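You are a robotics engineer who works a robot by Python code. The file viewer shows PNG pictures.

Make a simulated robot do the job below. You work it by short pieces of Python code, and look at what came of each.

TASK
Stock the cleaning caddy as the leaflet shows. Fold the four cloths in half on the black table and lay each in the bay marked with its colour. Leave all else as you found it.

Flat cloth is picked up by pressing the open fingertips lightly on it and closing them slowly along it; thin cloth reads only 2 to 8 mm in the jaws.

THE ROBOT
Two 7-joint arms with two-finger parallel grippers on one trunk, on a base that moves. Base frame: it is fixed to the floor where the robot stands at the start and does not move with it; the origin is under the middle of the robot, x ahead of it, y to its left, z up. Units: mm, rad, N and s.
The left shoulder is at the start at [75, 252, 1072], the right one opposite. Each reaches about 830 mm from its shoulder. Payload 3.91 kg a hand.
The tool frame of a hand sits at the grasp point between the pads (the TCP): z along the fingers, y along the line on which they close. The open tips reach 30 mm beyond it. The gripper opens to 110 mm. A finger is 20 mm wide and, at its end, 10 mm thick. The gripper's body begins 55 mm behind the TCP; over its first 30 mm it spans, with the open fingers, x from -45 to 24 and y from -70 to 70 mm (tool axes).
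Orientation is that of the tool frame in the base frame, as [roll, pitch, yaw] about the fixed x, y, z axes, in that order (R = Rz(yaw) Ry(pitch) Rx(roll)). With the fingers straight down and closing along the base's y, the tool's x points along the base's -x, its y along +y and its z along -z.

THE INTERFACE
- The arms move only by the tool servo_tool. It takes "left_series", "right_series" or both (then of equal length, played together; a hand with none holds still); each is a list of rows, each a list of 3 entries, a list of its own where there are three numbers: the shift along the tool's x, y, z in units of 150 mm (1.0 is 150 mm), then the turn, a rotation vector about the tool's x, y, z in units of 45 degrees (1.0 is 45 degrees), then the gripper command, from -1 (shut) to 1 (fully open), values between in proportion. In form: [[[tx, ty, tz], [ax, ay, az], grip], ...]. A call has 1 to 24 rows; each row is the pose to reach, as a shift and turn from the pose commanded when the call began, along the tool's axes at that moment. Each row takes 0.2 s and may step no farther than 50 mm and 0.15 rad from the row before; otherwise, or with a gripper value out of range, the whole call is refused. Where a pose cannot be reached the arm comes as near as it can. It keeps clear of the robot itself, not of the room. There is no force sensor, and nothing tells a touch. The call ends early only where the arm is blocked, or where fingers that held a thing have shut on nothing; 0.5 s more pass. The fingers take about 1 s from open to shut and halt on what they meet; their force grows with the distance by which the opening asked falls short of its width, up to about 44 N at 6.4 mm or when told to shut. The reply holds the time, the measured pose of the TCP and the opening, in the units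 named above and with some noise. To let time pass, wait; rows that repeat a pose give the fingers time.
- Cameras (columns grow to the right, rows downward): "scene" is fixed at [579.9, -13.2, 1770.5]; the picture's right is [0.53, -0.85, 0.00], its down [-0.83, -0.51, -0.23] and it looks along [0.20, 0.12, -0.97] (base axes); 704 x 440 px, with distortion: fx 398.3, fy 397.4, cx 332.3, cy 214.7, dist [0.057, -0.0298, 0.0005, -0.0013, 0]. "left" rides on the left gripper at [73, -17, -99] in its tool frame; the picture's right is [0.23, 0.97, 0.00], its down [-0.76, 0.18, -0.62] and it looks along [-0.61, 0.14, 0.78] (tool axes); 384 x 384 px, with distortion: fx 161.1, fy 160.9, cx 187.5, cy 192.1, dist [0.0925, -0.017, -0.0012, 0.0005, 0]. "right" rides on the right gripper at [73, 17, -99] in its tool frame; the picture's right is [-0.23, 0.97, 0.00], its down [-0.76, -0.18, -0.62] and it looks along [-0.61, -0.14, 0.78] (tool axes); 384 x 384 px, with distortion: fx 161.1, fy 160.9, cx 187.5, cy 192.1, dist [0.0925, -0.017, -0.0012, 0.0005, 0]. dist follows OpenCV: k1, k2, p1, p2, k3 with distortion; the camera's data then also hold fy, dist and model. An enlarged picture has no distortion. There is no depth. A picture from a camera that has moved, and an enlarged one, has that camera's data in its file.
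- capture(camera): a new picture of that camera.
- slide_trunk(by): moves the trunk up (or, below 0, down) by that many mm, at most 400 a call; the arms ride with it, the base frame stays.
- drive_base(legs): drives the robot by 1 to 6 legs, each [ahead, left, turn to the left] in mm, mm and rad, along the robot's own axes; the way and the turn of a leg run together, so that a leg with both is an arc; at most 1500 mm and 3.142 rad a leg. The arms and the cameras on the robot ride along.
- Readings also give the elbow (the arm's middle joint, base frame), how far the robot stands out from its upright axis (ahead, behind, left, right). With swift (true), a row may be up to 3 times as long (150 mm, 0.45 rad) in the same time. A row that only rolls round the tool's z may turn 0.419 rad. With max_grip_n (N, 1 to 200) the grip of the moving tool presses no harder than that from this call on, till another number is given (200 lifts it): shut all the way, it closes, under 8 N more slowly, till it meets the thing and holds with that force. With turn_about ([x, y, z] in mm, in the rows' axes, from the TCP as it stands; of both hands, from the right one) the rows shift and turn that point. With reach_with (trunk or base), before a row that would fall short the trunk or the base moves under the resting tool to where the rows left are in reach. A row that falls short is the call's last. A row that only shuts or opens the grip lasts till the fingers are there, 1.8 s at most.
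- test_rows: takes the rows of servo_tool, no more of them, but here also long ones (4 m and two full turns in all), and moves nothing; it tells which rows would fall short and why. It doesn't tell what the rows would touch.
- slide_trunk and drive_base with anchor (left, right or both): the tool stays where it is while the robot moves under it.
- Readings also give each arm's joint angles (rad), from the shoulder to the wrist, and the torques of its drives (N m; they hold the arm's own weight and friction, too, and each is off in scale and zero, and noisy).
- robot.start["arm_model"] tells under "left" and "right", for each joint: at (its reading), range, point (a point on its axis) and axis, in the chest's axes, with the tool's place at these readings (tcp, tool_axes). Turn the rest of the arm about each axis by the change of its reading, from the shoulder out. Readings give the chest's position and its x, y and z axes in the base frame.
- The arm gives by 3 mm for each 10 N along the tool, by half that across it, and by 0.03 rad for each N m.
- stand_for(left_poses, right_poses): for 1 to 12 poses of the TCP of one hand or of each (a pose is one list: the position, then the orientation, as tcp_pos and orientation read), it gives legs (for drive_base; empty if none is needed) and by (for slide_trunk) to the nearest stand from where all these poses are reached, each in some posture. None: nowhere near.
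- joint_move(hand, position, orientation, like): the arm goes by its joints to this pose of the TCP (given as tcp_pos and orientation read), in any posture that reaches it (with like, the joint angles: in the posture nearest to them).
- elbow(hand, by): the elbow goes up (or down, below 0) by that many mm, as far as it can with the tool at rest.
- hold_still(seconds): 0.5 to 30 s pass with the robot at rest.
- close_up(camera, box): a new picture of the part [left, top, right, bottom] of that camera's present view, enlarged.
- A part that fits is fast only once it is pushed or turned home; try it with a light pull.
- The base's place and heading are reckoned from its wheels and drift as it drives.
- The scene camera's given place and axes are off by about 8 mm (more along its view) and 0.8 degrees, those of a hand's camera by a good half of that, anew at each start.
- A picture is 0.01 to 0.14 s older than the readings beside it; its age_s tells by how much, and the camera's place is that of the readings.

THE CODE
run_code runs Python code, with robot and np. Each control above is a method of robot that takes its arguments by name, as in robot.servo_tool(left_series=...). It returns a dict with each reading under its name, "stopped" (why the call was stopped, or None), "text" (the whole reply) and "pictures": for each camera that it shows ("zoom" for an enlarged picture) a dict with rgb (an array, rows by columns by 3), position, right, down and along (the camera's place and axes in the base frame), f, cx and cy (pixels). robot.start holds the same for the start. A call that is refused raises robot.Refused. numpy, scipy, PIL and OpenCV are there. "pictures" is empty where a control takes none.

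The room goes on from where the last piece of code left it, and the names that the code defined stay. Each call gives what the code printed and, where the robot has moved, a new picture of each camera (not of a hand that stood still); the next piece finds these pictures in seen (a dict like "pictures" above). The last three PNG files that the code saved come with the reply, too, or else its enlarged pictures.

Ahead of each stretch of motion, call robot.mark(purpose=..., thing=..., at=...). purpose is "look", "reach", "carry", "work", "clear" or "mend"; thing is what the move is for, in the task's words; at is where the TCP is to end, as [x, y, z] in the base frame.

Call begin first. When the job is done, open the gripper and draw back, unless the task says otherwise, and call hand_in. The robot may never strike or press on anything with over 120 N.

Request:
begin()

```text
The code runs in /workdir/runs/start0.
t: 0.0
left_tcp_pos: [449.6, 176.8, 1031.6]
left_orientation: [3.14, 0.0, -3.136]
left_grip_width: 110.0
left_joint angles: [2.515, 0.737, -1.587, 1.946, -1.208, 1.695, -1.906]
left_joint torques: [12.27, -1.14, 5.6, -2.91, -0.01, 0.03, -0.01]
left_elbow: [322.1, 453.0, 1174.0]
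right_tcp_pos: [391.1, -182.8, 1002.5]
right_orientation: [-3.133, -0.001, 3.14]
right_grip_width: 110.0
right_joint angles: [2.417, 0.824, -1.492, 2.196, -1.234, 1.698, -1.738]
right_joint torques: [12.74, -1.93, 6.83, -2.52, 0.01, 0.1, 0.0]
right_elbow: [312.2, -475.9, 1146.1]
trunk travel left (down, up): [-336.0, 179.0]
robot x, y, heading: [0.1, -1.3, 0.001]
stands out: [500.0, 310.0, 520.0, 540.0]
chest position: [58.6, -0.1, 1082.6]
chest axes: [[0.8514, 0.0, -0.5246], [0.0, 1.0, 0.0], [0.5246, 0.0, 0.8514]]
at 0 s; pictures: scene, right, left
```

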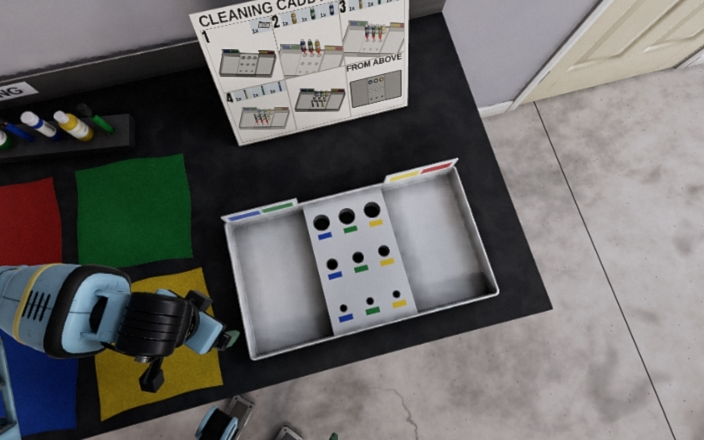

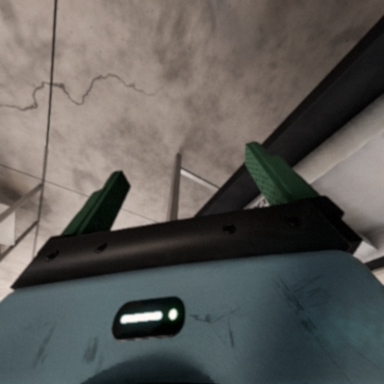

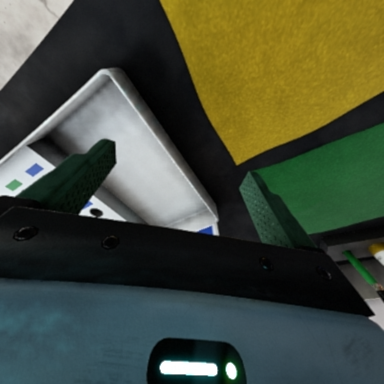

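```python
from PIL import Image
import cv2
print(robot.start.keys())
for k,v in robot.start['pictures'].items():
    print(k,{a:b for a,b in v.items() if a!='rgb'})
r=robot.close_up(camera='scene',box=[180,0,420,150])
Image.fromarray(r['pictures']['zoom']['rgb']).save('a.png')
print({a:b for a,b in r['pictures']['zoom'].items() if a!='rgb'}, r['pictures']['zoom']['rgb'].shape)
r=robot.close_up(camera='scene',box=[0,60,220,200])
Image.fromarray(r['pictures']['zoom']['rgb']).save('b.png')
r=robot.close_up(camera='scene',box=[200,140,520,380])
Image.fromarray(r['pictures']['zoom']['rgb']).save('c.png')
print(robot.start['arm_model'])
```

```text
dict_keys(['stopped', 'text', 't', 'left_tcp_pos', 'left_orientation', 'left_grip_width', 'left_joint angles', 'left_joint torques', 'left_elbow', 'right_tcp_pos', 'right_orientation', 'right_grip_width', 'right_joint angles', 'right_joint torques', 'right_elbow', 'trunk travel left (down, up)', 'robot x, y, heading', 'stands out', 'chest position', 'chest axes', 'pictures', 'arm_model'])
scene {'position': array([ 579.9,  -13.2, 1770.5]), 'right': array([ 0.5272, -0.8497,  0.    ]), 'down': array([-0.8263, -0.5127, -0.2332]), 'along': array([ 0.1982,  0.1229, -0.9724]), 'f': 398.3, 'cx': 332.3, 'cy': 214.7, 'fy': 397.4, 'dist': array([ 0.057 , -0.0298,  0.0005, -0.0013,  0.    ]), 'model': 'radial', 'age_s': 0.036}
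right {'position': array([ 317.2, -164.4, 1101.4]), 'right': array([ 0.2292,  0.9733, -0.0089]), 'down': array([ 0.7616, -0.1737,  0.6244]), 'along': array([ 0.6062, -0.1499, -0.7811]), 'f': 161.1, 'cx': 187.5, 'cy': 192.1, 'fy': 160.9, 'dist': array([ 0.0925, -0.017 , -0.0012,  0.0005,  0.    ]), 'model': 'radial', 'age_s': 0.028}
left {'position': array([ 376. ,  159.6, 1130.3]), 'right': array([-0.2315,  0.9728,  0.0015]), 'down': array([0.7601, 0.1799, 0.6245]), 'along': array([ 0.6072,  0.1457, -0.781 ]), 'f': 161.1, 'cx': 187.5, 'cy': 192.1, 'fy': 160.9, 'dist': array([ 0.0925, -0.017 , -0.0012,  0.0005,  0.    ]), 'model': 'radial', 'age_s': 0.028}
{'position': array([ 579.9,  -13.2, 1770.5]), 'right': array([ 0.5272, -0.8497,  0.    ]), 'down': array([-0.8263, -0.5127, -0.2332]), 'along': array([ 0.1982,  0.1229, -0.9724]), 'f': 1177.2, 'cx': 445.4, 'cy': 629.5, 'age_s': 0.036} (442, 704, 3)
{'left': {'at': [2.51467, 0.73635, -1.58563, 1.94657, -1.20812, 1.69419, -1.9059], 'range': [[-1.15192, 2.96706], [-0.40143, 2.56563], [-2.56563, 2.56563], [0.03491, 2.51327], [-2.86234, 2.86234], [-2.00713, 2.00713], [-3.00197, 3.00197]], 'point': [[20.0, 182.0, 0.0], [20.0, 252.0, 0.0], [63.4, 319.0, 59.9], [176.9, 453.3, 215.7], [214.9, 371.9, 265.7], [260.5, 176.4, 323.6], [289.3, 176.5, 276.8]], 'axis': [[0.0, -1.0, 0.0], [-0.8098, 0.0, 0.5867], [-0.4347, -0.6716, -0.6], [0.8039, 0.011, -0.5947], [-0.2182, 0.9356, -0.2775], [0.8025, 0.3338, 0.4945], [-0.5243, -0.0011, 0.8516]], 'slides': [False, False, False, False, False, False, False], 'tcp': [360.1, 176.6, 161.8], 'tool_axes': [[-0.8515, -0.0053, -0.5243], [-0.0051, 1.0, -0.0018], [0.5243, 0.0011, -0.8516]]}, 'right': {'at': [2.4178, 0.82292, -1.49313, 2.19632, -1.23395, 1.69733, -1.73905], 'range': [[-1.15192, 2.96706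], [-0.40143, 2.56563], [-2.56563, 2.56563], [0.03491, 2.51327], [-2.86234, 2.86234], [-2.00713, 2.00713], [-3.00197, 3.00197]], 'point': [[20.0, -182.0, 0.0], [20.0, -252.0, 0.0], [65.0, -325.2, 50.9], [182.7, -475.7, 187.6], [209.1, -385.3, 228.9], [226.1, -180.8, 268.0], [254.9, -181.4, 221.1]], 'axis': [[0.0, -1.0, 0.0], [0.7493, 0.0, -0.6622], [0.4504, -0.7332, 0.5096], [-0.7847, -0.0528, 0.6176], [0.0815, 0.9789, 0.1872], [-0.8393, 0.1687, -0.5168], [0.5229, -0.0095, -0.8523]], 'slides': [False, False, False, False, False, False, False], 'tcp': [325.5, -182.6, 106.0], 'tool_axes': [[-0.8524, 0.0013, -0.5229], [0.006, 1.0, -0.0074], [0.5229, -0.0095, -0.8523]]}}
at 0 s; pictures: a.png, b.png, c.png
```

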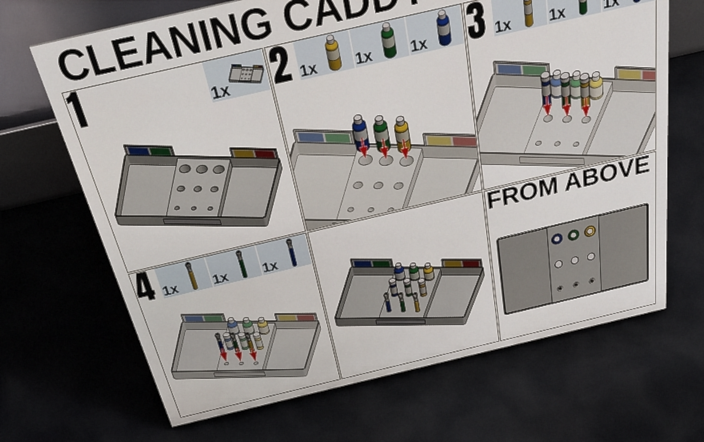

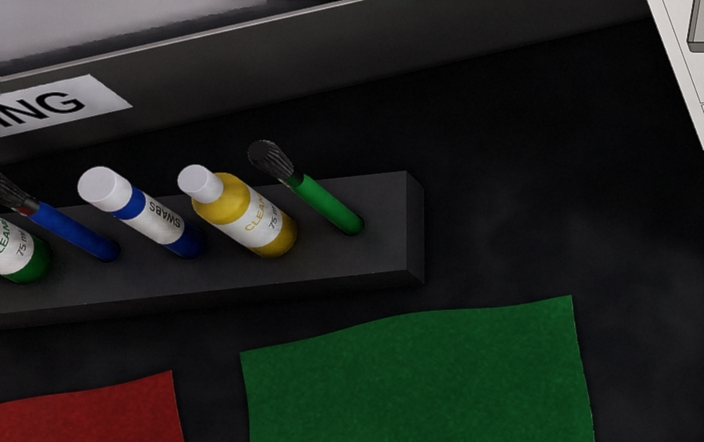

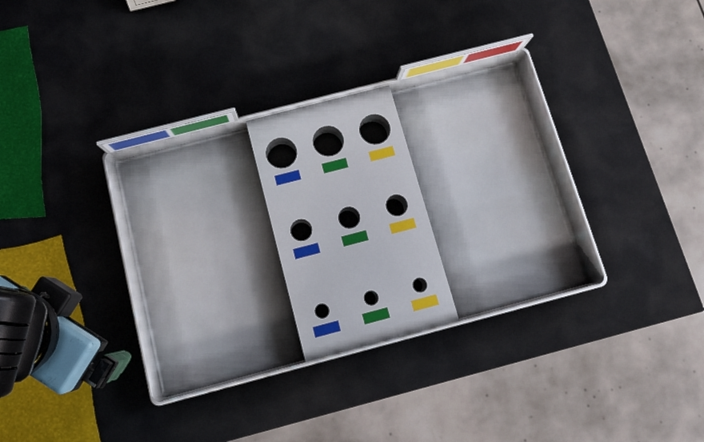

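```python
def cu(cam,box,name):
    r=robot.close_up(camera=cam,box=box)
    Image.fromarray(r['pictures']['zoom']['rgb']).save(name)
    return r['pictures']['zoom']
z1=cu('scene',[265,0,355,80],'a.png')
z2=cu('scene',[330,0,420,70],'b.png')
z3=cu('scene',[215,65,355,145],'c.png')
```

```text
at 0 s; pictures: a.png, b.png, c.png
```

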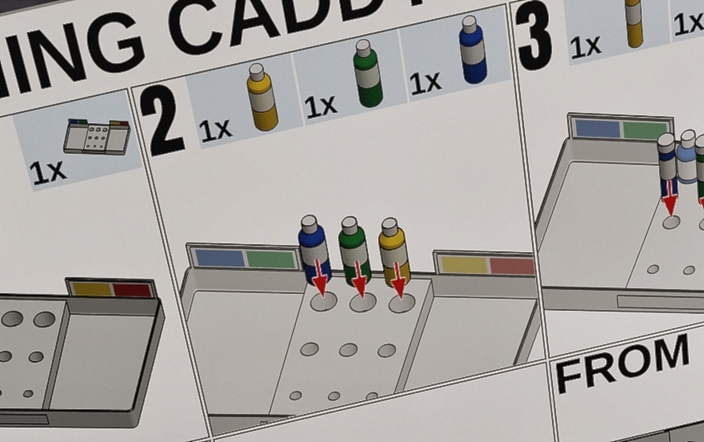

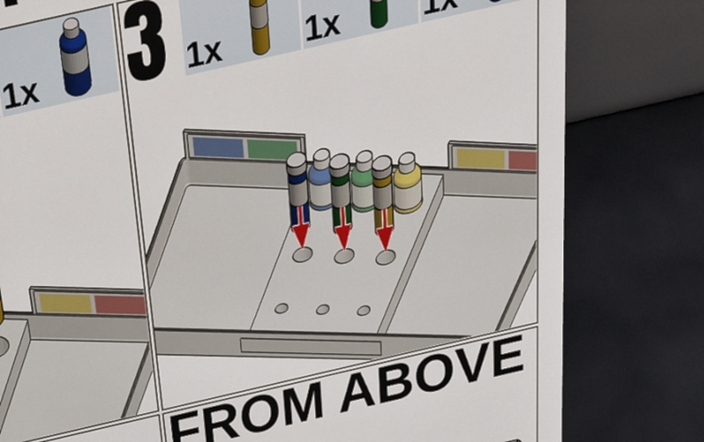

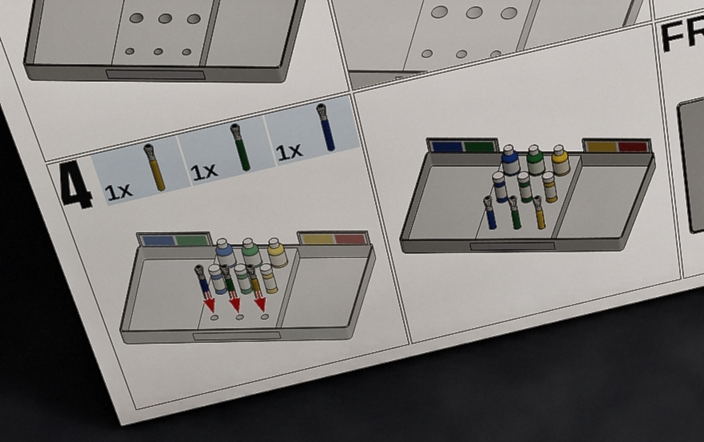

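```python
from scipy.spatial.transform import Rotation as Rot
def ray(p,u,v):
    K=np.array([[p['f'],0,p['cx']],[0,p.get('fy',p['f']),p['cy']],[0,0,1.]])
    if 'dist' in p:
        xy=cv2.undistortPointsIter(np.array([[[u,v]]],float),K,np.array(p['dist'],float),None,None,(3,100,1e-9))[0,0]
    else: xy=np.array([(u-K[0,2])/K[0,0],(v-K[1,2])/K[1,1]])
    d=xy[0]*np.array(p['right'])+xy[1]*np.array(p['down'])+np.array(p['along'])
    return np.array(p['position'],float),d/np.linalg.norm(d)
def onz(p,u,v,z):
    o,d=ray(p,u,v); return o+d*(z-o[2])/d[2]
def proj(p,X):
    X=np.atleast_2d(np.array(X,float))
    R=np.array([p['right'],p['down'],p['along']])
    c=(X-np.array(p['position']))@R.T
    K=np.array([[p['f'],0,p['cx']],[0,p.get('fy',p['f']),p['cy']],[0,0,1.]])
    d=np.array(p['dist'],float) if 'dist' in p else np.zeros(5)
    return cv2.projectPoints(c,np.zeros(3),np.zeros(3),K,d)[0][:,0]
def tri(obs):
    A=np.zeros((3,3));b=np.zeros(3);rs=[]
    for p,u,v in obs:
        o,d=ray(p,u,v);M=np.eye(3)-np.outer(d,d);A+=M;b+=M@o;rs.append((o,M))
    X=np.linalg.solve(A,b)
    return X,[round(float(np.linalg.norm(M@(X-o))),1) for o,M in rs]
np.set_printoptions(precision=1,suppress=True,linewidth=150)
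S0=robot.start['pictures']
zl=cu('left',[64,0,384,320],'a.png')
zs=cu('scene',[0,130,300,440],'b.png')
zr=cu('right',[100,0,384,284],'c.png')
```

```text
at 0 s; pictures: a.png, b.png, c.png
```

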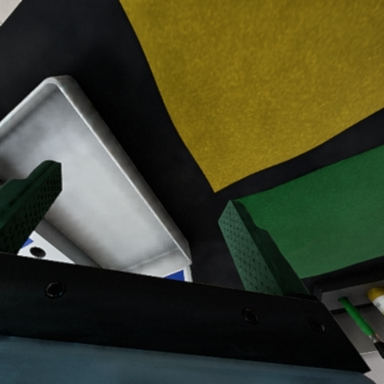

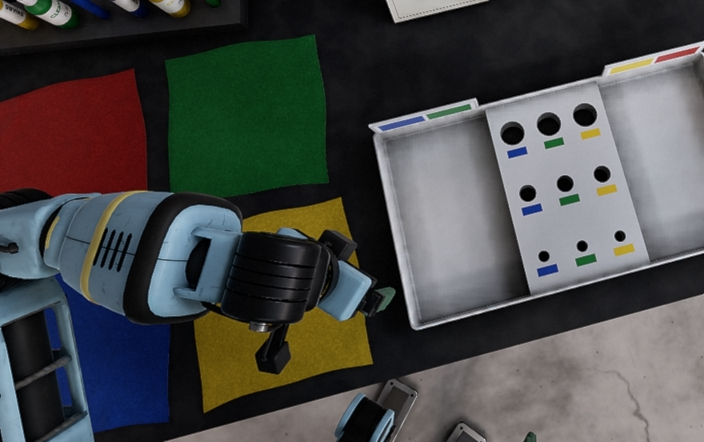

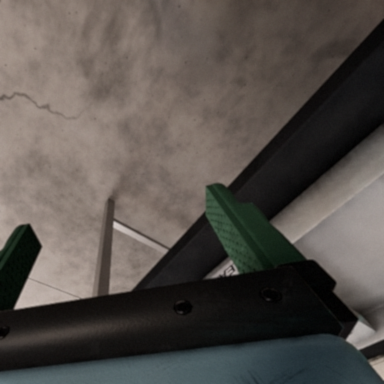

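```python
print(tri([(zl,215,192),(zs,341,197)]))
print(tri([(zl,55,77),(zs,415,329)]))
print(tri([(zl,38,252),(zs,544,256)]))
print(tri([(zl,192,265),(zs,374,133)]))
sc=S0['scene']
for z in (750,800):
    print(z)
    for n,(u,v) in dict(tab_fr=(553,309),tab_fl=(85,438),tab_br=(442,13),y1=(202,267),y2=(223,385),y3=(102,420),g1=(183,153),g2=(75,171),g3=(192,257),r1=(52,177),cad_nl=(250,359),cad_nr=(499,293),cad_fr=(455,165),cad_fl=(224,222)).items():
        print(n,onz(sc,u,v,z))
```

```text
(array([504.9, 290.1, 852. ]), [1.2, 1.2])
(array([409.1,  74. , 889.4]), [0.5, 0.5])
(array([612.9,   8.1, 914.5]), [42.3, 42.3])
(array([616.1, 286.9, 903.6]), [2.3, 2.3])
750
tab_fr [ 871.3 -471.3  750. ]
tab_fl [ 49.2 316.7 750. ]
tab_br [1480.7  163.9  750. ]
y1 [497.7 324.4 750. ]
y2 [300.1 116.4 750. ]
y3 [ 97.5 308.3 750. ]
g1 [721.2 550.4 750. ]
g2 [530.2 758.2 750. ]
g3 [505.1 361.  750. ]
r1 [485.9 797.3 750. ]
cad_nl [380.3  95.3 750. ]
cad_nr [ 836.3 -343.5  750. ]
cad_fr [1080.5  -93.1  750. ]
cad_fl [622.2 345.6 750. ]
800
tab_fr [ 857.  -448.9  800. ]
tab_fl [ 75.2 300.5 800. ]
tab_br [1436.5  155.2  800. ]
y1 [501.7 307.8 800. ]
y2 [313.8 110.  800. ]
y3 [121.2 292.6 800. ]
g1 [714.3 522.8 800. ]
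g2 [532.6 720.4 800. ]
g3 [508.7 342.6 800. ]
r1 [490.5 757.6 800. ]
cad_nl [390.  90. 800.]
cad_nr [ 823.7 -327.4  800. ]
cad_fr [1056.   -89.2  800. ]
cad_fl [620.1 328.  800. ]
at 0 s; pictures: none, as the robot has not moved
```

```python
ZT=850.
a=onz(sc,553,309,ZT);b=onz(sc,85,438,ZT);c=onz(sc,442,13,ZT)
U=(a-b)/np.linalg.norm(a-b);V=np.array([-U[1],U[0],0]);TH=np.arctan2(V[1],V[0])
print(a,b,c,U*1000,V*1000,np.degrees(TH),a@V,a@U,c@U,c@V)
def topview(p,z,u0,u1,v0,v1,s=1.0,name='a.png',grid=100):
    us=np.arange(u0,u1,1/s);vs=np.arange(v1,v0,-1/s)
    uu,vv=np.meshgrid(us,vs)
    X=uu[...,None]*U+vv[...,None]*V+np.array([0,0,z])
    px=proj(p,X.reshape(-1,3)).reshape(uu.shape+(2,)).astype(np.float32)
    im=cv2.remap(np.ascontiguousarray(p['rgb']),px[...,0],px[...,1],cv2.INTER_CUBIC)
    cz=(X-np.array(p['position']))@np.array(p['along'])
    im[cz<=0]=0
    if grid:
        for g in np.arange(np.ceil(u0/grid)*grid,u1,grid):
            x=int((g-u0)*s);im[:,x]=(im[:,x]*0.6+np.array([0,100,100])).astype(np.uint8);cv2.putText(im,str(int(g)),(x+2,12),0,0.4,(255,255,0),1)
        for g in np.arange(np.ceil(v0/grid)*grid,v1,grid):
            y=min(int((v1-g)*s),im.shape[0]-1);im[y]=(im[y]*0.6+np.array([0,100,100])).astype(np.uint8);cv2.putText(im,str(int(g)),(2,y-2),0,0.4,(255,255,0),1)
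    if name: Image.fromarray(im).save(name)
    return im
topview(sc,ZT,-500,1000,100,1200,0.8);
print(robot.start['text'])
```

```text
[ 842.7 -426.4  850. ] [101.2 284.4 850. ] [1392.4  146.5  850. ] [ 721.9 -692.     0. ] [692.  721.9   0. ] 46.21214344877342 275.30198743870903 903.4618775662625 903.7990600079474 1069.2922546169034
t: 0.0
left_tcp_pos: [449.6, 176.8, 1031.6]
left_orientation: [3.14, 0.0, -3.136]
left_grip_width: 110.0
left_joint angles: [2.515, 0.737, -1.587, 1.946, -1.208, 1.695, -1.906]
left_joint torques: [12.27, -1.14, 5.6, -2.91, -0.01, 0.03, -0.01]
left_elbow: [322.1, 453.0, 1174.0]
right_tcp_pos: [391.1, -182.8, 1002.5]
right_orientation: [-3.133, -0.001, 3.14]
right_grip_width: 110.0
right_joint angles: [2.417, 0.824, -1.492, 2.196, -1.234, 1.698, -1.738]
right_joint torques: [12.74, -1.93, 6.83, -2.52, 0.01, 0.1, 0.0]
right_elbow: [312.2, -475.9, 1146.1]
trunk travel left (down, up): [-336.0, 179.0]
robot x, y, heading: [0.1, -1.3, 0.001]
stands out: [500.0, 310.0, 520.0, 540.0]
chest position: [58.6, -0.1, 1082.6]
chest axes: [[0.8514, 0.0, -0.5246], [0.0, 1.0, 0.0], [0.5246, 0.0, 0.8514]]
at 0 s; pictures: a.png
```

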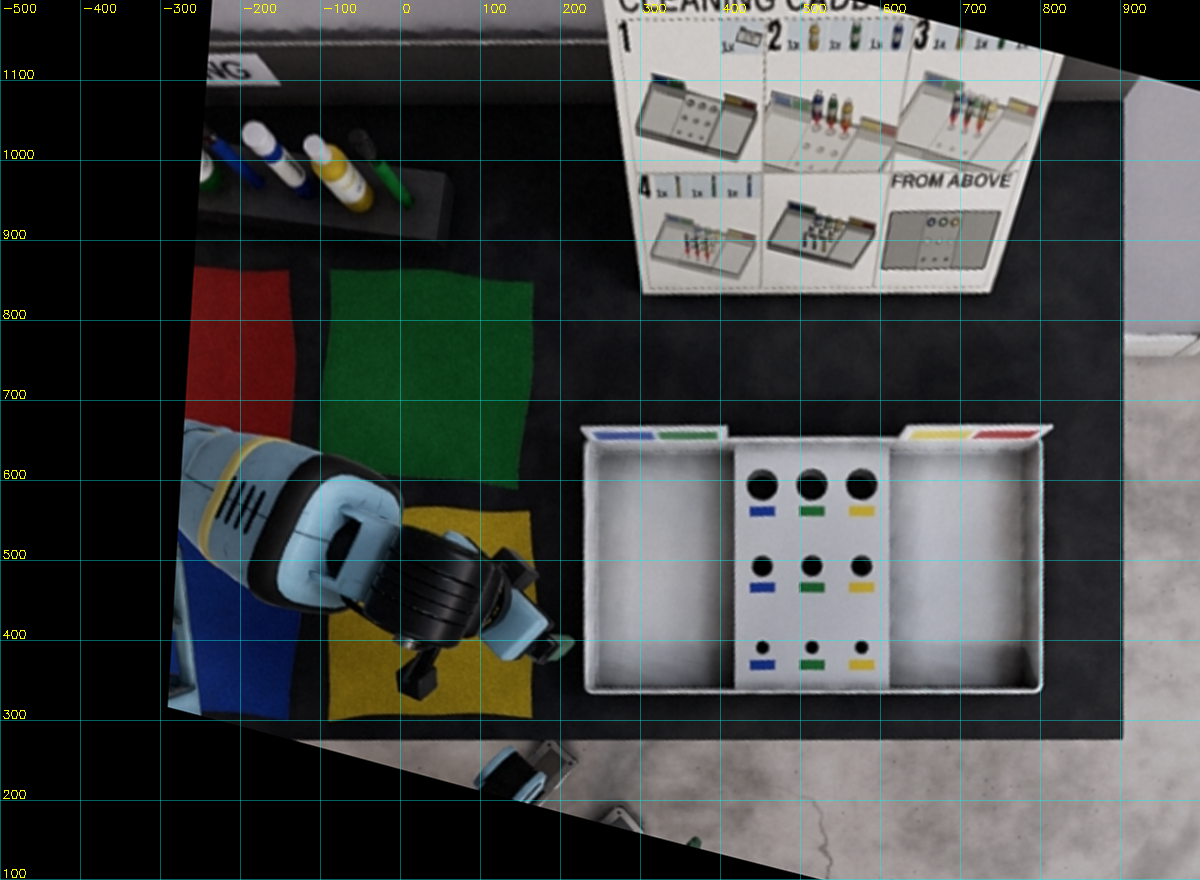

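```python
def uv(X):
    X=np.array(X,float);return np.array([X@U,X@V,X[2]])
def W(u,v,z): return u*U+v*V+np.array([0,0,z])
rc=S0['right']
print('foot',uv(onz(rc,178,153,0)))
for z in (100,150,200,250):
    print(z,uv(onz(rc,181,171,z)),uv(onz(rc,220,187,z)))
z1=cu('scene',[170,370,370,440],'a.png')
z2=cu('right',[130,110,290,270],'b.png')
def Rtool(tilt,yaw=0.,flip=False):
    # tilt from straight down toward the direction yaw (rad, from +V, to the left)
    R0=Rot.from_euler('xyz',[np.pi,0,np.pi]).as_matrix()
    R=Rot.from_euler('z',TH+yaw).as_matrix()@Rot.from_euler('y',-tilt).as_matrix()@R0
    if flip: R=R@Rot.from_euler('z',np.pi).as_matrix()
    return R
def eul(R): return list(map(float,Rot.from_matrix(R).as_euler('xyz')))
def pose(P,R): return list(map(float,P))+eul(R)
for tilt in (0,30,45,60):
    R=Rtool(np.radians(tilt))
    try:
        r=robot.stand_for(left_poses=[pose(W(-355,940,960),R)],right_poses=[pose(W(-55,930,960),R)])
        print(tilt,r['text'] if r else r)
    except Exception as e: print(tilt,e)
```

```text
foot [826.9 294.5   0. ]
100 [893.3 360.9 100. ] [864.5 689.3 100. ]
150 [865.8 348.  150. ] [838.5 659.9 150. ]
200 [838.3 335.  200. ] [812.4 630.5 200. ]
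250 [810.8 322.  250. ] [786.4 601.1 250. ]
0 legs: None
by: None
30 legs: None
by: None
45 legs: None
by: None
60 legs: [[0.0, 225.0, 0.0], [0.0, 0.0, 1.047]]
by: 0.0
at 0 s; pictures: scene, a.png, b.png
```

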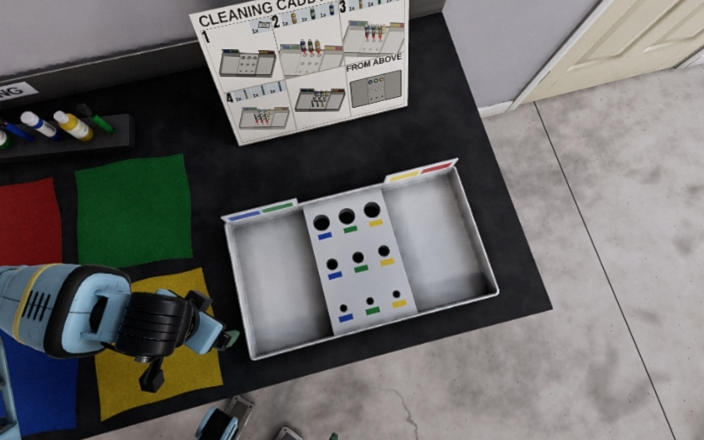

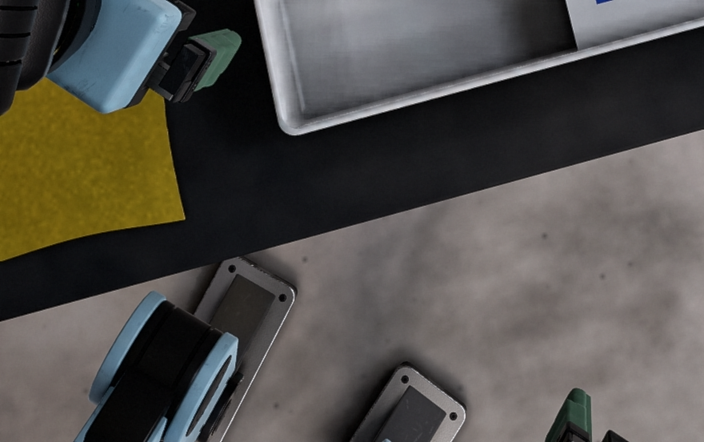

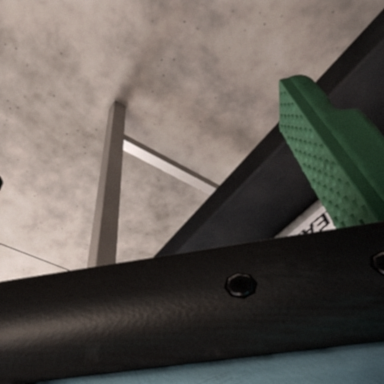

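```python
def stand_after(legs,start=None):
    x,y,h=start if start is not None else (0.1,-1.3,0.001)
    for a,l,t in legs:
        if abs(t)<1e-6: dx,dy=a,l
        else:
            s=np.sin(t)/t;c=(1-np.cos(t))/t
            dx,dy=a*s-l*c,a*c+l*s
        x+=dx*np.cos(h)-dy*np.sin(h);y+=dx*np.sin(h)+dy*np.cos(h);h+=t
    return x,y,h
for tilt in (30,45,60):
  for (u,v) in ((-55,930),(100,930),(-200,930),(100,1000),(250,930)):
    R=Rtool(np.radians(tilt))
    r=robot.stand_for(right_poses=[pose(W(u,v,960),R)])
    if r['legs'] is None: print(tilt,u,v,None);continue
    x,y,h=stand_after(r['legs'])
    print(tilt,u,v,r['legs'],r['by'],uv([x,y,0])[:2],round(np.degrees(h-TH),1))
```

```text
30 -55 930 [[0.0, 150.0, 0.0], [0.0, 0.0, 1.571]] 0.0 [-102.9  107.3] 43.9
30 100 930 [[75.0, 75.0, 0.0], [0.0, 0.0, 1.571]] 0.0 [  3.1 105.2] 43.9
30 -200 930 [[-75.0, 225.0, 0.0], [0.0, 0.0, 1.571]] 0.0 [-209.   109.5] 43.9
30 100 1000 [[75.0, 75.0, 0.0], [0.0, 0.0, 1.571]] 0.0 [  3.1 105.2] 43.9
30 250 930 [[75.0, 75.0, 0.0], [0.0, 0.0, 1.571]] 0.0 [  3.1 105.2] 43.9
45 -55 930 [[0.0, 225.0, 0.0], [0.0, 0.0, 1.047]] 0.0 [-154.9  161.4] 13.8
45 100 930 [[75.0, 150.0, 0.0], [0.0, 0.0, 1.047]] 0.0 [-48.8 159.3] 13.8
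45 -200 930 [[0.0, 150.0, 0.0], [0.0, 0.0, 1.571]] 0.0 [-102.9  107.3] 43.9
45 100 1000 [[75.0, 75.0, 0.0], [0.0, 0.0, 1.571]] 0.0 [  3.1 105.2] 43.9
45 250 930 [[150.0, 75.0, 0.0], [0.0, 0.0, 1.047]] 0.0 [ 57.2 157.1] 13.8
60 -55 930 [[0.0, 225.0, 0.0], [0.0, 0.0, 1.047]] 0.0 [-154.9  161.4] 13.8
60 100 930 [[75.0, 150.0, 0.0], [0.0, 0.0, 1.047]] 0.0 [-48.8 159.3] 13.8
60 -200 930 [[0.0, 150.0, 0.0], [0.0, 0.0, 1.571]] 0.0 [-102.9  107.3] 43.9
60 100 1000 [[75.0, 75.0, 0.0], [0.0, 0.0, 1.571]] 0.0 [  3.1 105.2] 43.9
60 250 930 [[150.0, 75.0, 0.0], [0.0, 0.0, 1.047]] 0.0 [ 57.2 157.1] 13.8
at 0 s; pictures: scene
```

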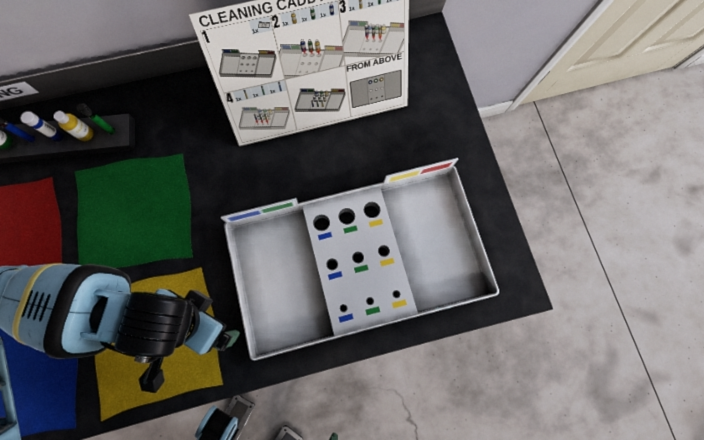

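```python
import io,contextlib
for tilt in (0,45,60,75):
  for v in (750,800,850,900,950,1000,1050):
    R=Rtool(np.radians(tilt))
    r=robot.stand_for(right_poses=[pose(W(250,v,950),R)],left_poses=[pose(W(-250,v,950),R)])
    if r['legs'] is None: print(tilt,v,None);break
    x,y,h=stand_after(r['legs'])
    print(tilt,v,r['legs'],r['by'],uv([x,y,0])[:2],round(np.degrees(h-TH),1))
```

```text
0 750 [[75.0, 150.0, 0.0], [0.0, 0.0, 0.524]] 0.0 [-48.8 159.3] -16.1
0 800 None
45 750 [[75.0, 75.0, 0.0], [0.0, 0.0, 0.524]] 0.0 [  3.1 105.2] -16.1
45 800 [[150.0, 75.0, 0.0], [0.0, 0.0, 0.524]] 0.0 [ 57.2 157.1] -16.1
45 850 [[75.0, 150.0, 0.0], [0.0, 0.0, 0.524]] 0.0 [-48.8 159.3] -16.1
45 900 [[75.0, 150.0, 0.0], [0.0, 0.0, 0.524]] 0.0 [-48.8 159.3] -16.1
45 950 None
60 750 [[75.0, 75.0, 0.0], [0.0, 0.0, 0.524]] 0.0 [  3.1 105.2] -16.1
60 800 [[150.0, 75.0, 0.0], [0.0, 0.0, 0.524]] 0.0 [ 57.2 157.1] -16.1
60 850 [[75.0, 150.0, 0.0], [0.0, 0.0, 0.524]] 0.0 [-48.8 159.3] -16.1
60 900 [[75.0, 150.0, 0.0], [0.0, 0.0, 0.524]] 0.0 [-48.8 159.3] -16.1
60 950 None
75 750 [[0.0, 75.0, 0.0], [0.0, 0.0, 0.524]] 0.0 [-51.   53.2] -16.1
75 800 [[75.0, 75.0, 0.0], [0.0, 0.0, 0.524]] 0.0 [  3.1 105.2] -16.1
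75 850 [[75.0, 150.0, 0.0], [0.0, 0.0, 0.524]] 0.0 [-48.8 159.3] -16.1
75 900 [[75.0, 150.0, 0.0], [0.0, 0.0, 0.524]] 0.0 [-48.8 159.3] -16.1
75 950 [[75.0, 150.0, 0.0], [0.0, 0.0, 0.524]] 0.0 [-48.8 159.3] -16.1
75 1000 None
at 0 s; pictures: scene
```

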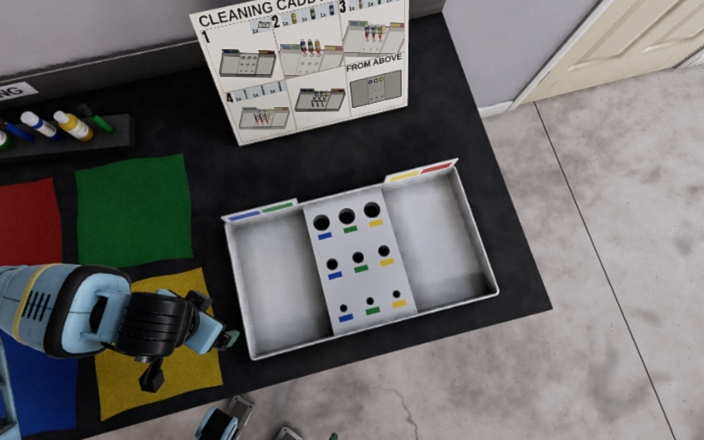

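```python
def cu(cam,box,name=None,scale=1):
    r=robot.close_up(camera=cam,box=[float(b) for b in box])
    z=r['pictures']['zoom']
    if name:
        im=Image.fromarray(z['rgb'])
        if scale!=1: im=im.resize((int(im.width*scale),int(im.height*scale)),Image.LANCZOS)
        im.save(name)
    return z
za=cu('scene',[0,85,145,175])
im=(255*(za['rgb']/255.)**0.6).astype(np.uint8);Image.fromarray(im).save('a.png')
zb=cu('scene',[270,175,450,345],'b.png')
zc=cu('scene',[210,185,330,260],'c.png')
```

```text
at 0 s; pictures: a.png, b.png, c.png
```

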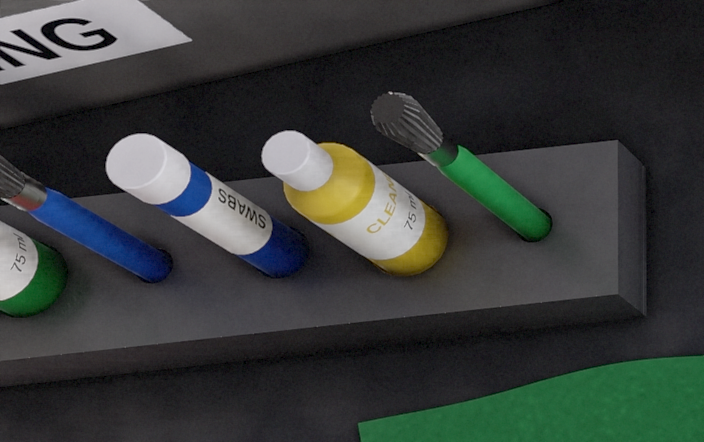

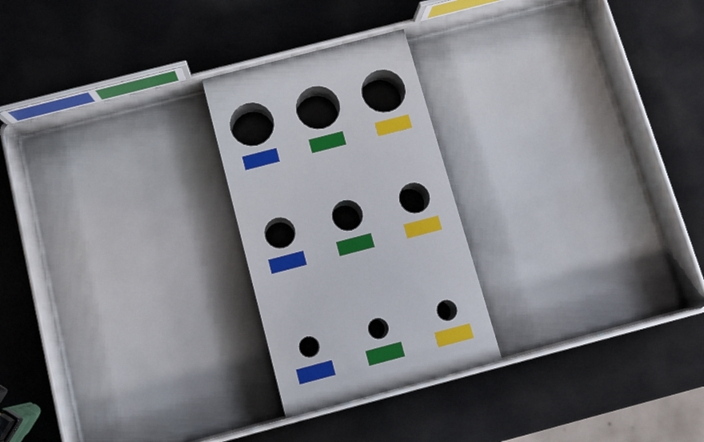

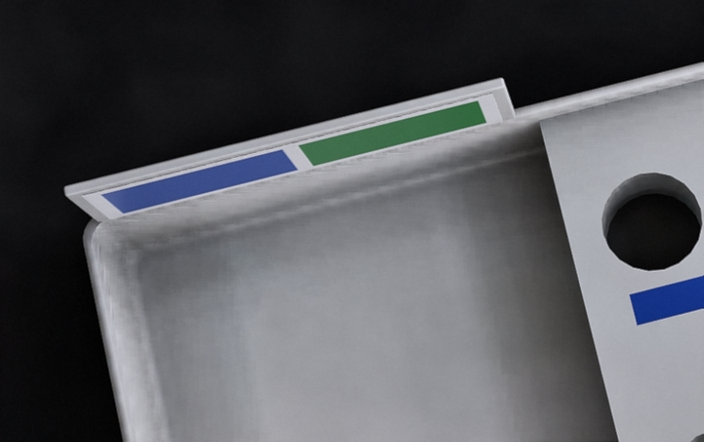

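```python
def height(p,base,zb_,top):
    B=onz(p,*base,zb_);o,d=ray(p,*top)
    t=((B-o)[:2]@d[:2])/(d[:2]@d[:2]);T=o+t*d
    return uv(B),T[2],np.linalg.norm((T-B)[:2])
print('rack',height(za,(646,316),850,(618,294)),height(za,(645,166),850,(617,140)))
ZR=882
print(uv(onz(za,618,294,ZR)),uv(onz(za,617,140,ZR)),uv(onz(za,0,361,ZR)))
for n,b,t in (('gbrush',(534,224),(389,108)),('ybottle',(409,238),(287,153)),('btube',(279,250),(136,162)),('bbrush',(154,264),(-10,165)),('gbottle',(28,280),(-80,190))):
    print(n,height(za,b,ZR,t))
H={}
for n,q in dict(Bb=(252,124),Bg=(318,107),By=(383,90),Tb=(280,233),Tg=(347,215),Ty=(414,198),Pb=(309,347),Pg=(378,328),Py=(447,310)).items():
    H[n]=uv(onz(zb,*q,890));print(n,H[n])
print('dia',[np.linalg.norm(onz(zb,a,y,890)-onz(zb,b,y,890)) for a,b,y in((296,340,107),(332,363,215),(368,389,328))])
print('hole depth',height(zc,(655,194),850,(650,173)))
print('label',height(zc,(514,118),890,(502,78)))
print('item dia',np.linalg.norm(onz(za,118,138,985)-onz(za,155,186,985)),np.linalg.norm(onz(za,374,170,940)-onz(za,322,230,940)))
```

```text
rack (array([ 57.9, 883.1, 850. ]), np.float64(878.0696723919599), np.float64(0.3729912673954124)) (array([ 68.7, 964.5, 850. ]), np.float64(878.3971455367084), np.float64(0.4694620508258632))
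[ 59.2 880.7 882. ] [ 69.8 962.  882. ] [-232.1  919.9  882. ]
gbrush (array([ 24.5, 927.4, 882. ]), np.float64(998.2873587766403), np.float64(1.033154304714682))
ybottle (array([-35.3, 935.1, 882. ]), np.float64(971.8247272640953), np.float64(1.1920410463376812))
btube (array([-97.1, 944.5, 882. ]), np.float64(976.2837479900465), np.float64(1.5150559987923176))
bbrush (array([-156.5,  952.2,  882. ]), np.float64(982.8735723387831), np.float64(1.451434734969134))
gbottle (array([-216.3,  958.9,  882. ]), np.float64(954.8728726282324), np.float64(13.037828584494912))
Bb [452.1 584.6 890. ]
Bg [511.6 585.  890. ]
By [570.6 585.7 890. ]
Tb [452.2 487.  890. ]
Tg [511.2 487.6 890. ]
Ty [570.5 487.4 890. ]
Pb [452.  389.9 890. ]
Pg [511.4 390.5 890. ]
Py [571.  390.3 890. ]
dia [np.float64(38.38027185527256), np.float64(26.38237109423217), np.float64(17.428020731822844)]
hole depth (array([457., 604., 850.]), np.float64(886.7173326257358), np.float64(1.0229270689031333))
label (array([409.9, 637.8, 890. ]), np.float64(946.4972697014917), np.float64(0.3613096954492933))
item dia 30.29915088851654 35.48397384233713
at 0 s; pictures: none, as the robot has not moved
```

```python
from scipy.optimize import least_squares
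AM=robot.start['arm_model']
def rodr(a,t):
    K=np.array([[0,-a[2],a[1]],[a[2],0,-a[0]],[-a[1],a[0],0]]);return np.eye(3)+np.sin(t)*K+(1-np.cos(t))*K@K
AX={h:[np.array(a)/np.linalg.norm(a) for a in AM[h]['axis']] for h in AM}
PT={h:np.array(AM[h]['point']) for h in AM}
def fk(h,q,jac=False):
    m=AM[h];R=np.eye(3);p=np.zeros(3);pts=[];axs=[]
    for i in range(7):
        pts.append(R@PT[h][i]+p);axs.append(R@AX[h][i])
        Ri=rodr(AX[h][i],q[i]-m['at'][i]);pi=PT[h][i]-Ri@PT[h][i]
        p=R@pi+p;R=R@Ri
    P=R@np.array(m['tcp'])+p;Rt=R@np.array(m['tool_axes']).T
    if jac:
        J=np.array([np.r_[np.cross(a,P-o),a*200] for a,o in zip(axs,pts)]).T
        return P,Rt,pts,J
    return P,Rt,pts
CH_P=np.array([58.5,1.2,1082.6]);CH_R=np.array(robot.start['chest axes']).T
print(CH_R@fk('left',robot.start['left_joint angles'])[0]+CH_P, (CH_R@fk('left',robot.start['left_joint angles'])[1]).round(2))
def chest_at(u,v,hd,chp=None,chr_=None):
    Rz=Rot.from_euler('z',TH+hd).as_matrix()
    return W(u,v,0)+Rz@(CH_P if chp is None else chp),Rz@(CH_R if chr_ is None else chr_)
def ik(h,P,R,ch,q0=None,n=60,marg=0.03):
    cp,cr=ch;Pc=cr.T@(P-cp);Rc=cr.T@R
    rg=np.array(AM[h]['range']);q=np.array(AM[h]['at'] if q0 is None else q0,float)
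    for it in range(n):
        p,r,pts,J=fk(h,q,True)
        e=np.r_[Pc-p,200*Rot.from_matrix(Rc@r.T).as_rotvec()]
        if np.linalg.norm(e)<0.3:break
        Jm=J.copy()
        for k in range(2):
            dq=Jm.T@np.linalg.solve(Jm@Jm.T+(100+np.linalg.norm(e)*10)*np.eye(6),e)
            bad=((q<=rg[:,0]+marg)&(dq<0))|((q>=rg[:,1]-marg)&(dq>0))
            if not bad.any():break
            Jm[:,bad]=0
        dq*=min(1,0.3/max(1e-9,np.abs(dq).max()))
        q=np.clip(q+dq,rg[:,0]+marg,rg[:,1]-marg)
    return q,np.linalg.norm(e),uv(cr@pts[3]+cp)
np.set_printoptions(precision=2)
rk=lambda i:(23-60*i,930+8*i)
for hd,sv in ((0,165),(20,150),(44,110)):
  for su in (-250,-150):
    ch=chest_at(su,sv,np.radians(hd));print('stand',su,sv,hd,'shoulder',uv(ch[1]@PT['right'][1]+ch[0]))
    sh=uv(ch[1]@PT['right'][1]+ch[0])
    for i in (0,4,8):
        u,v=rk(i);out=[]
        for tilt in (45,60,75):
            for yaw in (0,20):
                q,e,el=ik('right',W(u,v,945),Rtool(np.radians(tilt),np.radians(yaw)),ch);out.append(int(e))
        print('  rack',i,out)
    for n in ('By','Py'):
        out=[]
        for tilt in (45,60,75):
            for yaw in (-45,-90):
                q,e,el=ik('right',W(*H[n][:2],945),Rtool(np.radians(tilt),np.radians(yaw)),ch);out.append(int(e))
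        print('  hole',n,out)
```

```text
[ 450.1  178.4 1031.2] [[-1. -0. -0.]
 [-0.  1.  0.]
 [ 0.  0. -1.]]
stand -250 165 0 shoulder [   0.8   240.53 1072.11]
  rack 0 [0, 0, 0, 0, 13, 0]
  rack 4 [0, 0, 0, 0, 0, 3]
  rack 8 [110, 95, 96, 76, 95, 66]
  hole By [0, 0, 0, 0, 0, 0]
  hole Py [0, 0, 0, 0, 0, 0]
stand -150 165 0 shoulder [ 100.8   240.53 1072.11]
  rack 0 [0, 0, 0, 0, 4, 0]
  rack 4 [20, 24, 0, 0, 0, 0]
  rack 8 [171, 154, 160, 139, 157, 133]
  hole By [0, 0, 0, 0, 11, 0]
  hole Py [0, 0, 0, 0, 7, 0]
stand -250 150 20 shoulder [ -40.16  306.75 1072.11]
  rack 0 [0, 0, 0, 0, 10, 0]
  rack 4 [0, 0, 0, 0, 0, 8]
  rack 8 [43, 29, 26, 0, 16, 0]
  hole By [0, 0, 0, 0, 0, 0]
  hole Py [32, 0, 61, 0, 88, 5]
stand -150 150 20 shoulder [  59.84  306.75 1072.11]
  rack 0 [0, 0, 0, 0, 67, 0]
  rack 4 [0, 0, 0, 0, 0, 9]
  rack 8 [93, 78, 82, 62, 75, 52]
  hole By [0, 0, 0, 0, 0, 0]
  hole Py [54, 16, 83, 0, 116, 4]
stand -250 110 44 shoulder [-122.06  338.55 1072.11]
  rack 0 [0, 6, 0, 0, 0, 0]
  rack 4 [0, 0, 0, 0, 14, 0]
  rack 8 [0, 0, 0, 0, 0, 0]
  hole By [26, 0, 15, 0, 0, 0]
  hole Py [86, 0, 131, 0, 141, 703]
stand -150 110 44 shoulder [ -22.06  338.55 1072.11]
  rack 0 [0, 0, 0, 0, 19, 0]
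  rack 4 [0, 0, 0, 0, 0, 16]
  rack 8 [32, 13, 14, 0, 2, 0]
  hole By [27, 0, 50, 0, 74, 0]
  hole Py [127, 1, 142, 602, 641, 606]
at 0 s; pictures: none, as the robot has not moved
```

```python
for tilt,yaw,u,v in ((45,20,-457,994),(30,20,-457,994),(15,20,-200,1000),(0,20,-200,950),(0,20,-200,1000),(0,20,-200,1050),(60,20,-200,1150),(60,20,-200,1200)):
    R=Rtool(np.radians(tilt),np.radians(yaw))
    r=robot.stand_for(right_poses=[pose(W(u,v,950),R)])
    if r['legs'] is None: print(tilt,u,v,None);continue
    x,y,h=stand_after(r['legs'])
    print(tilt,u,v,r['legs'],r['by'],uv([x,y,0])[:2],round(np.degrees(h-TH),1))
for tilt in (45,60):
  for i in (6,7,8):
    r=robot.stand_for(right_poses=[pose(W(*rk(i),950),Rtool(np.radians(tilt),np.radians(20))),pose(W(571,585,950),Rtool(np.radians(tilt),np.radians(-70))),pose(W(571,390,950),Rtool(np.radians(tilt),np.radians(-85)))])
    if r['legs'] is None: print(tilt,i,None);continue
    x,y,h=stand_after(r['legs'])
    print(tilt,i,r['legs'],r['by'],uv([x,y,0])[:2],round(np.degrees(h-TH),1))
```

```text
45 -457 994 None
30 -457 994 None
15 -200 1000 None
0 -200 950 None
0 -200 1000 None
0 -200 1050 None
60 -200 1150 None
60 -200 1200 None
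45 6 [[0.0, 150.0, 0.0], [0.0, 0.0, 1.571]] 0.0 [-102.93  107.31] 43.9
45 7 [[-75.0, 225.0, 0.0], [0.0, 0.0, 1.571]] 0.0 [-208.98  109.45] 43.9
45 8 None
60 6 [[-75.0, 225.0, 0.0], [0.0, 0.0, 1.571]] 0.0 [-208.98  109.45] 43.9
60 7 [[-75.0, 225.0, 0.0], [0.0, 0.0, 1.571]] 0.0 [-208.98  109.45] 43.9
60 8 [[-75.0, 225.0, 0.0], [0.0, 0.0, 1.571]] 0.0 [-208.98  109.45] 43.9
at 0 s; pictures: scene
```

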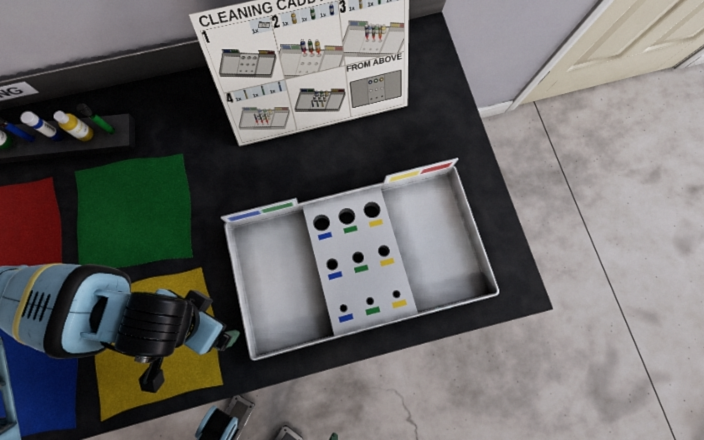

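```python
from scipy.spatial.transform import Slerp
ST=dict(robot.start)
GR={'left':1.0,'right':1.0}
def upd(r):
    for k,v in r.items():
        if k not in('pictures',): ST[k]=v
    if r.get('stopped'): print('STOPPED:',r['stopped'])
    return r
def tcp(h): return np.array(ST[h+'_tcp_pos'],float),Rot.from_euler('xyz',ST[h+'_orientation']).as_matrix()
def g_of(w): return float(np.clip(2*w/110-1,-1,1))
def show(h):
    P,R=tcp(h);z=R[:,2]
    print(h,'uvz',uv(P),'tilt %.1f yaw %.1f'%(np.degrees(np.arccos(-z[2])),np.degrees(np.arctan2(R[1,1],R[0,1])-np.pi/2-TH+np.pi)%360-180),'yz %.3f'%R[2,1],'grip',ST[h+'_grip_width'],'q',np.array(ST[h+'_joint angles']),'elbow',uv(ST[h+'_elbow']).round(0),'t',ST['t'])
def base_uv():
    x,y,h=ST['robot x, y, heading'];return uv([x,y,0])[0],uv([x,y,0])[1],np.degrees(h-TH)
def leg_to(u,v,hd):
    x,y,h=ST['robot x, y, heading'];T=W(u,v,0);t=TH+np.radians(hd)-h
    d=Rot.from_euler('z',-h).apply([T[0]-x,T[1]-y,0])[:2]
    if abs(t)>1e-4:
        s=np.sin(t)/t;c=(1-np.cos(t))/t;d=np.linalg.solve([[s,-c],[c,s]],d)
    return [float(d[0]),float(d[1]),float(t)]
def timed(h,wps,start=None):
    P0,R0=start or tcp(h);Ps=[P0];Rs=[R0];gs=[GR[h]];ts=[0.]
    for w in wps:
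        P=Ps[-1] if w.get('P') is None else np.array(w['P'],float);R=Rs[-1] if w.get('R') is None else w['R']
        g=gs[-1] if w.get('w') is None else (-1. if w['w']<=0 else g_of(w['w']))
        T=max(np.linalg.norm(P-Ps[-1])/w.get('s',45),Rot.from_matrix(R@Rs[-1].T).magnitude()/w.get('a',0.135),w.get('T',0.),1e-3)
        Ps.append(P);Rs.append(R);gs.append(g);ts.append(ts[-1]+T)
    return np.array(ts),np.array(Ps),Rs,np.array(gs)
def sample(tr,sm=1.5,N=None):
    ts,Ps,Rs,gs=tr;T=ts[-1]+sm
    if N is None:N=int(np.ceil(T-1e-6))
    sl=Slerp(ts,Rot.from_matrix(np.array(Rs)));out=[]
    for k in range(1,N+1):
        t=np.clip(k*T/N-np.linspace(0,sm,9),0,ts[-1])
        out.append((np.array([np.interp(t,ts,Ps[:,j]).mean() for j in range(3)]),sl(t).mean().as_matrix(),float(np.interp(t,ts,gs).mean())))
    return out
def to_rows(ps,P0,R0):
    return [[[float(x) for x in R0.T@(P-P0)/150],[float(x) for x in Rot.from_matrix(R0.T@R).as_rotvec()/(np.pi/4)],float(np.clip(g,-1,1))] for P,R,g in ps]
def go(h,wps,sm=1.5,test=False,start=None,**kw):
    st=start or tcp(h)
    ps=sample(timed(h,wps,st),sm)
    if test:
        rows=to_rows(ps,*st)
        if len(rows)>24: rows=[rows[i] for i in np.linspace(0,len(rows)-1,24).round().astype(int)]
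        r=robot.test_rows(**{h+'_series':rows});print(len(ps),'rows;',r['text'][:700]);return r
    while ps:
        part,ps=ps[:24],ps[24:]
        r=upd(robot.servo_tool(**{h+'_series':to_rows(part,*st)},**kw));GR[h]=part[-1][2];st=part[-1][:2]
        if r['stopped']:break
    show(h);return r
def mark(p,t,P): robot.mark(purpose=p,thing=t,at=[float(x) for x in P])
L=leg_to(-110,80,0);print(L)
mark('reach','yellow bottle',W(73,471,1002))
r=upd(robot.drive_base(legs=[L]));print(r['text']);print(base_uv());show('left');show('right')
```

```text
[31.751234401726244, 137.47718558102548, 0.8055540575850236]
t: 2.6
left_tcp_pos: [166.8, 576.8, 1031.8]
left_orientation: [3.14, 0.0, -2.342]
left_grip_width: 110.0
left_joint angles: [2.515, 0.737, -1.585, 1.946, -1.208, 1.695, -1.906]
left_joint torques: [12.75, -1.8, 5.49, -2.91, 0.0, 0.08, 0.02]
left_elbow: [-120.1, 679.9, 1172.9]
right_tcp_pos: [382.0, 283.4, 1002.3]
right_orientation: [-3.132, -0.002, -2.347]
right_grip_width: 110.0
right_joint angles: [2.417, 0.822, -1.494, 2.196, -1.234, 1.698, -1.738]
right_joint torques: [12.47, -1.66, 7.06, -2.26, 0.0, 0.02, 0.0]
right_elbow: [536.0, 22.0, 1147.0]
trunk travel left (down, up): [-336.0, 179.0]
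robot x, y, heading: [-21.3, 135.6, 0.792]
stands out: [500.0, 310.0, 520.0, 540.0]
chest position: [18.6, 173.9, 1082.6]
chest axes: [[0.5964, 0.6078, -0.5243], [-0.7136, 0.7006, 0.0004], [0.3676, 0.3739, 0.8515]]
(np.float64(-109.21048636297762), np.float64(83.1511856100794), np.float64(-0.8338860744122153))
left uvz [-278.73  531.82 1031.8 ] tilt 0.1 yaw -0.4 yz 0.002 grip 110.0 q [ 2.52  0.74 -1.58  1.95 -1.21  1.7  -1.91] elbow [-557.  408. 1173.] t 2.6
right uvz [  79.66  468.93 1002.3 ] tilt 0.6 yaw -0.7 yz -0.010 grip 110.0 q [ 2.42  0.82 -1.49  2.2  -1.23  1.7  -1.74] elbow [ 372.  387. 1147.] t 2.6
at 3 s; pictures: scene, right, left
```

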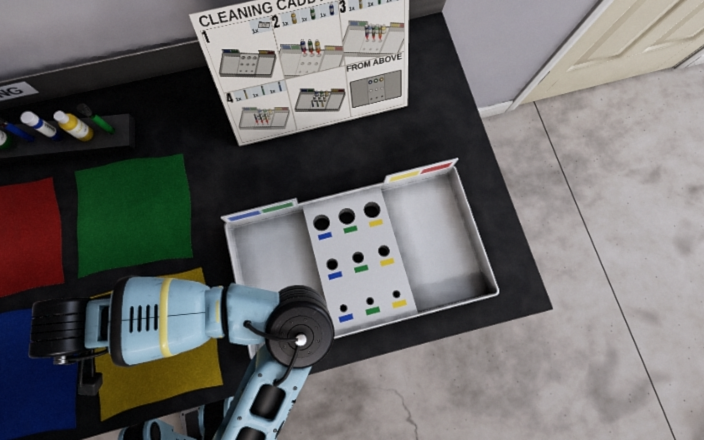

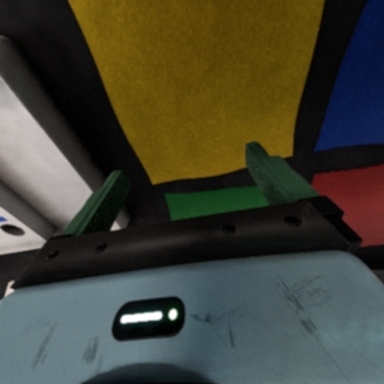

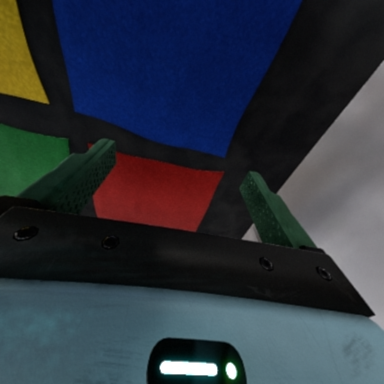

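```python
lc=seen['left']
print(uv(onz(lc,243,238,850)),uv(onz(lc,383,61,850)))
for q in ((226,157),(223,171),(73,111),(302,0)): print(uv(onz(lc,*q,852)))
z=cu('left',[204,40,384,320],'a.png',2)
im=(255*(lc['rgb']/255.)**0.7).astype(np.uint8);Image.fromarray(im[::-1,::-1]).resize((900,900),Image.LANCZOS).save('b.png')
for q in ((383,100),(383,300),(330,200),(383,200)):
    o,d=ray(lc,*q);print(q,uv(o),uv(d))
```

```text
[-502.07  805.11  850.  ] [-507.17  415.74  850.  ]
[-363.83  577.72  852.  ]
[-369.25  607.46  852.  ]
[-107.77  559.91  852.  ]
[-374.    390.66  852.  ]
(383, 100) [-263.1   458.29 1130.6 ] [-0.71 -0.02 -0.7 ]
(383, 300) [-263.1   458.29 1130.6 ] [-0.82  0.52 -0.25]
(330, 200) [-263.1   458.29 1130.6 ] [-0.74  0.35 -0.58]
(383, 200) [-263.1   458.29 1130.6 ] [-0.82  0.27 -0.5 ]
at 3 s; pictures: a.png, b.png
```

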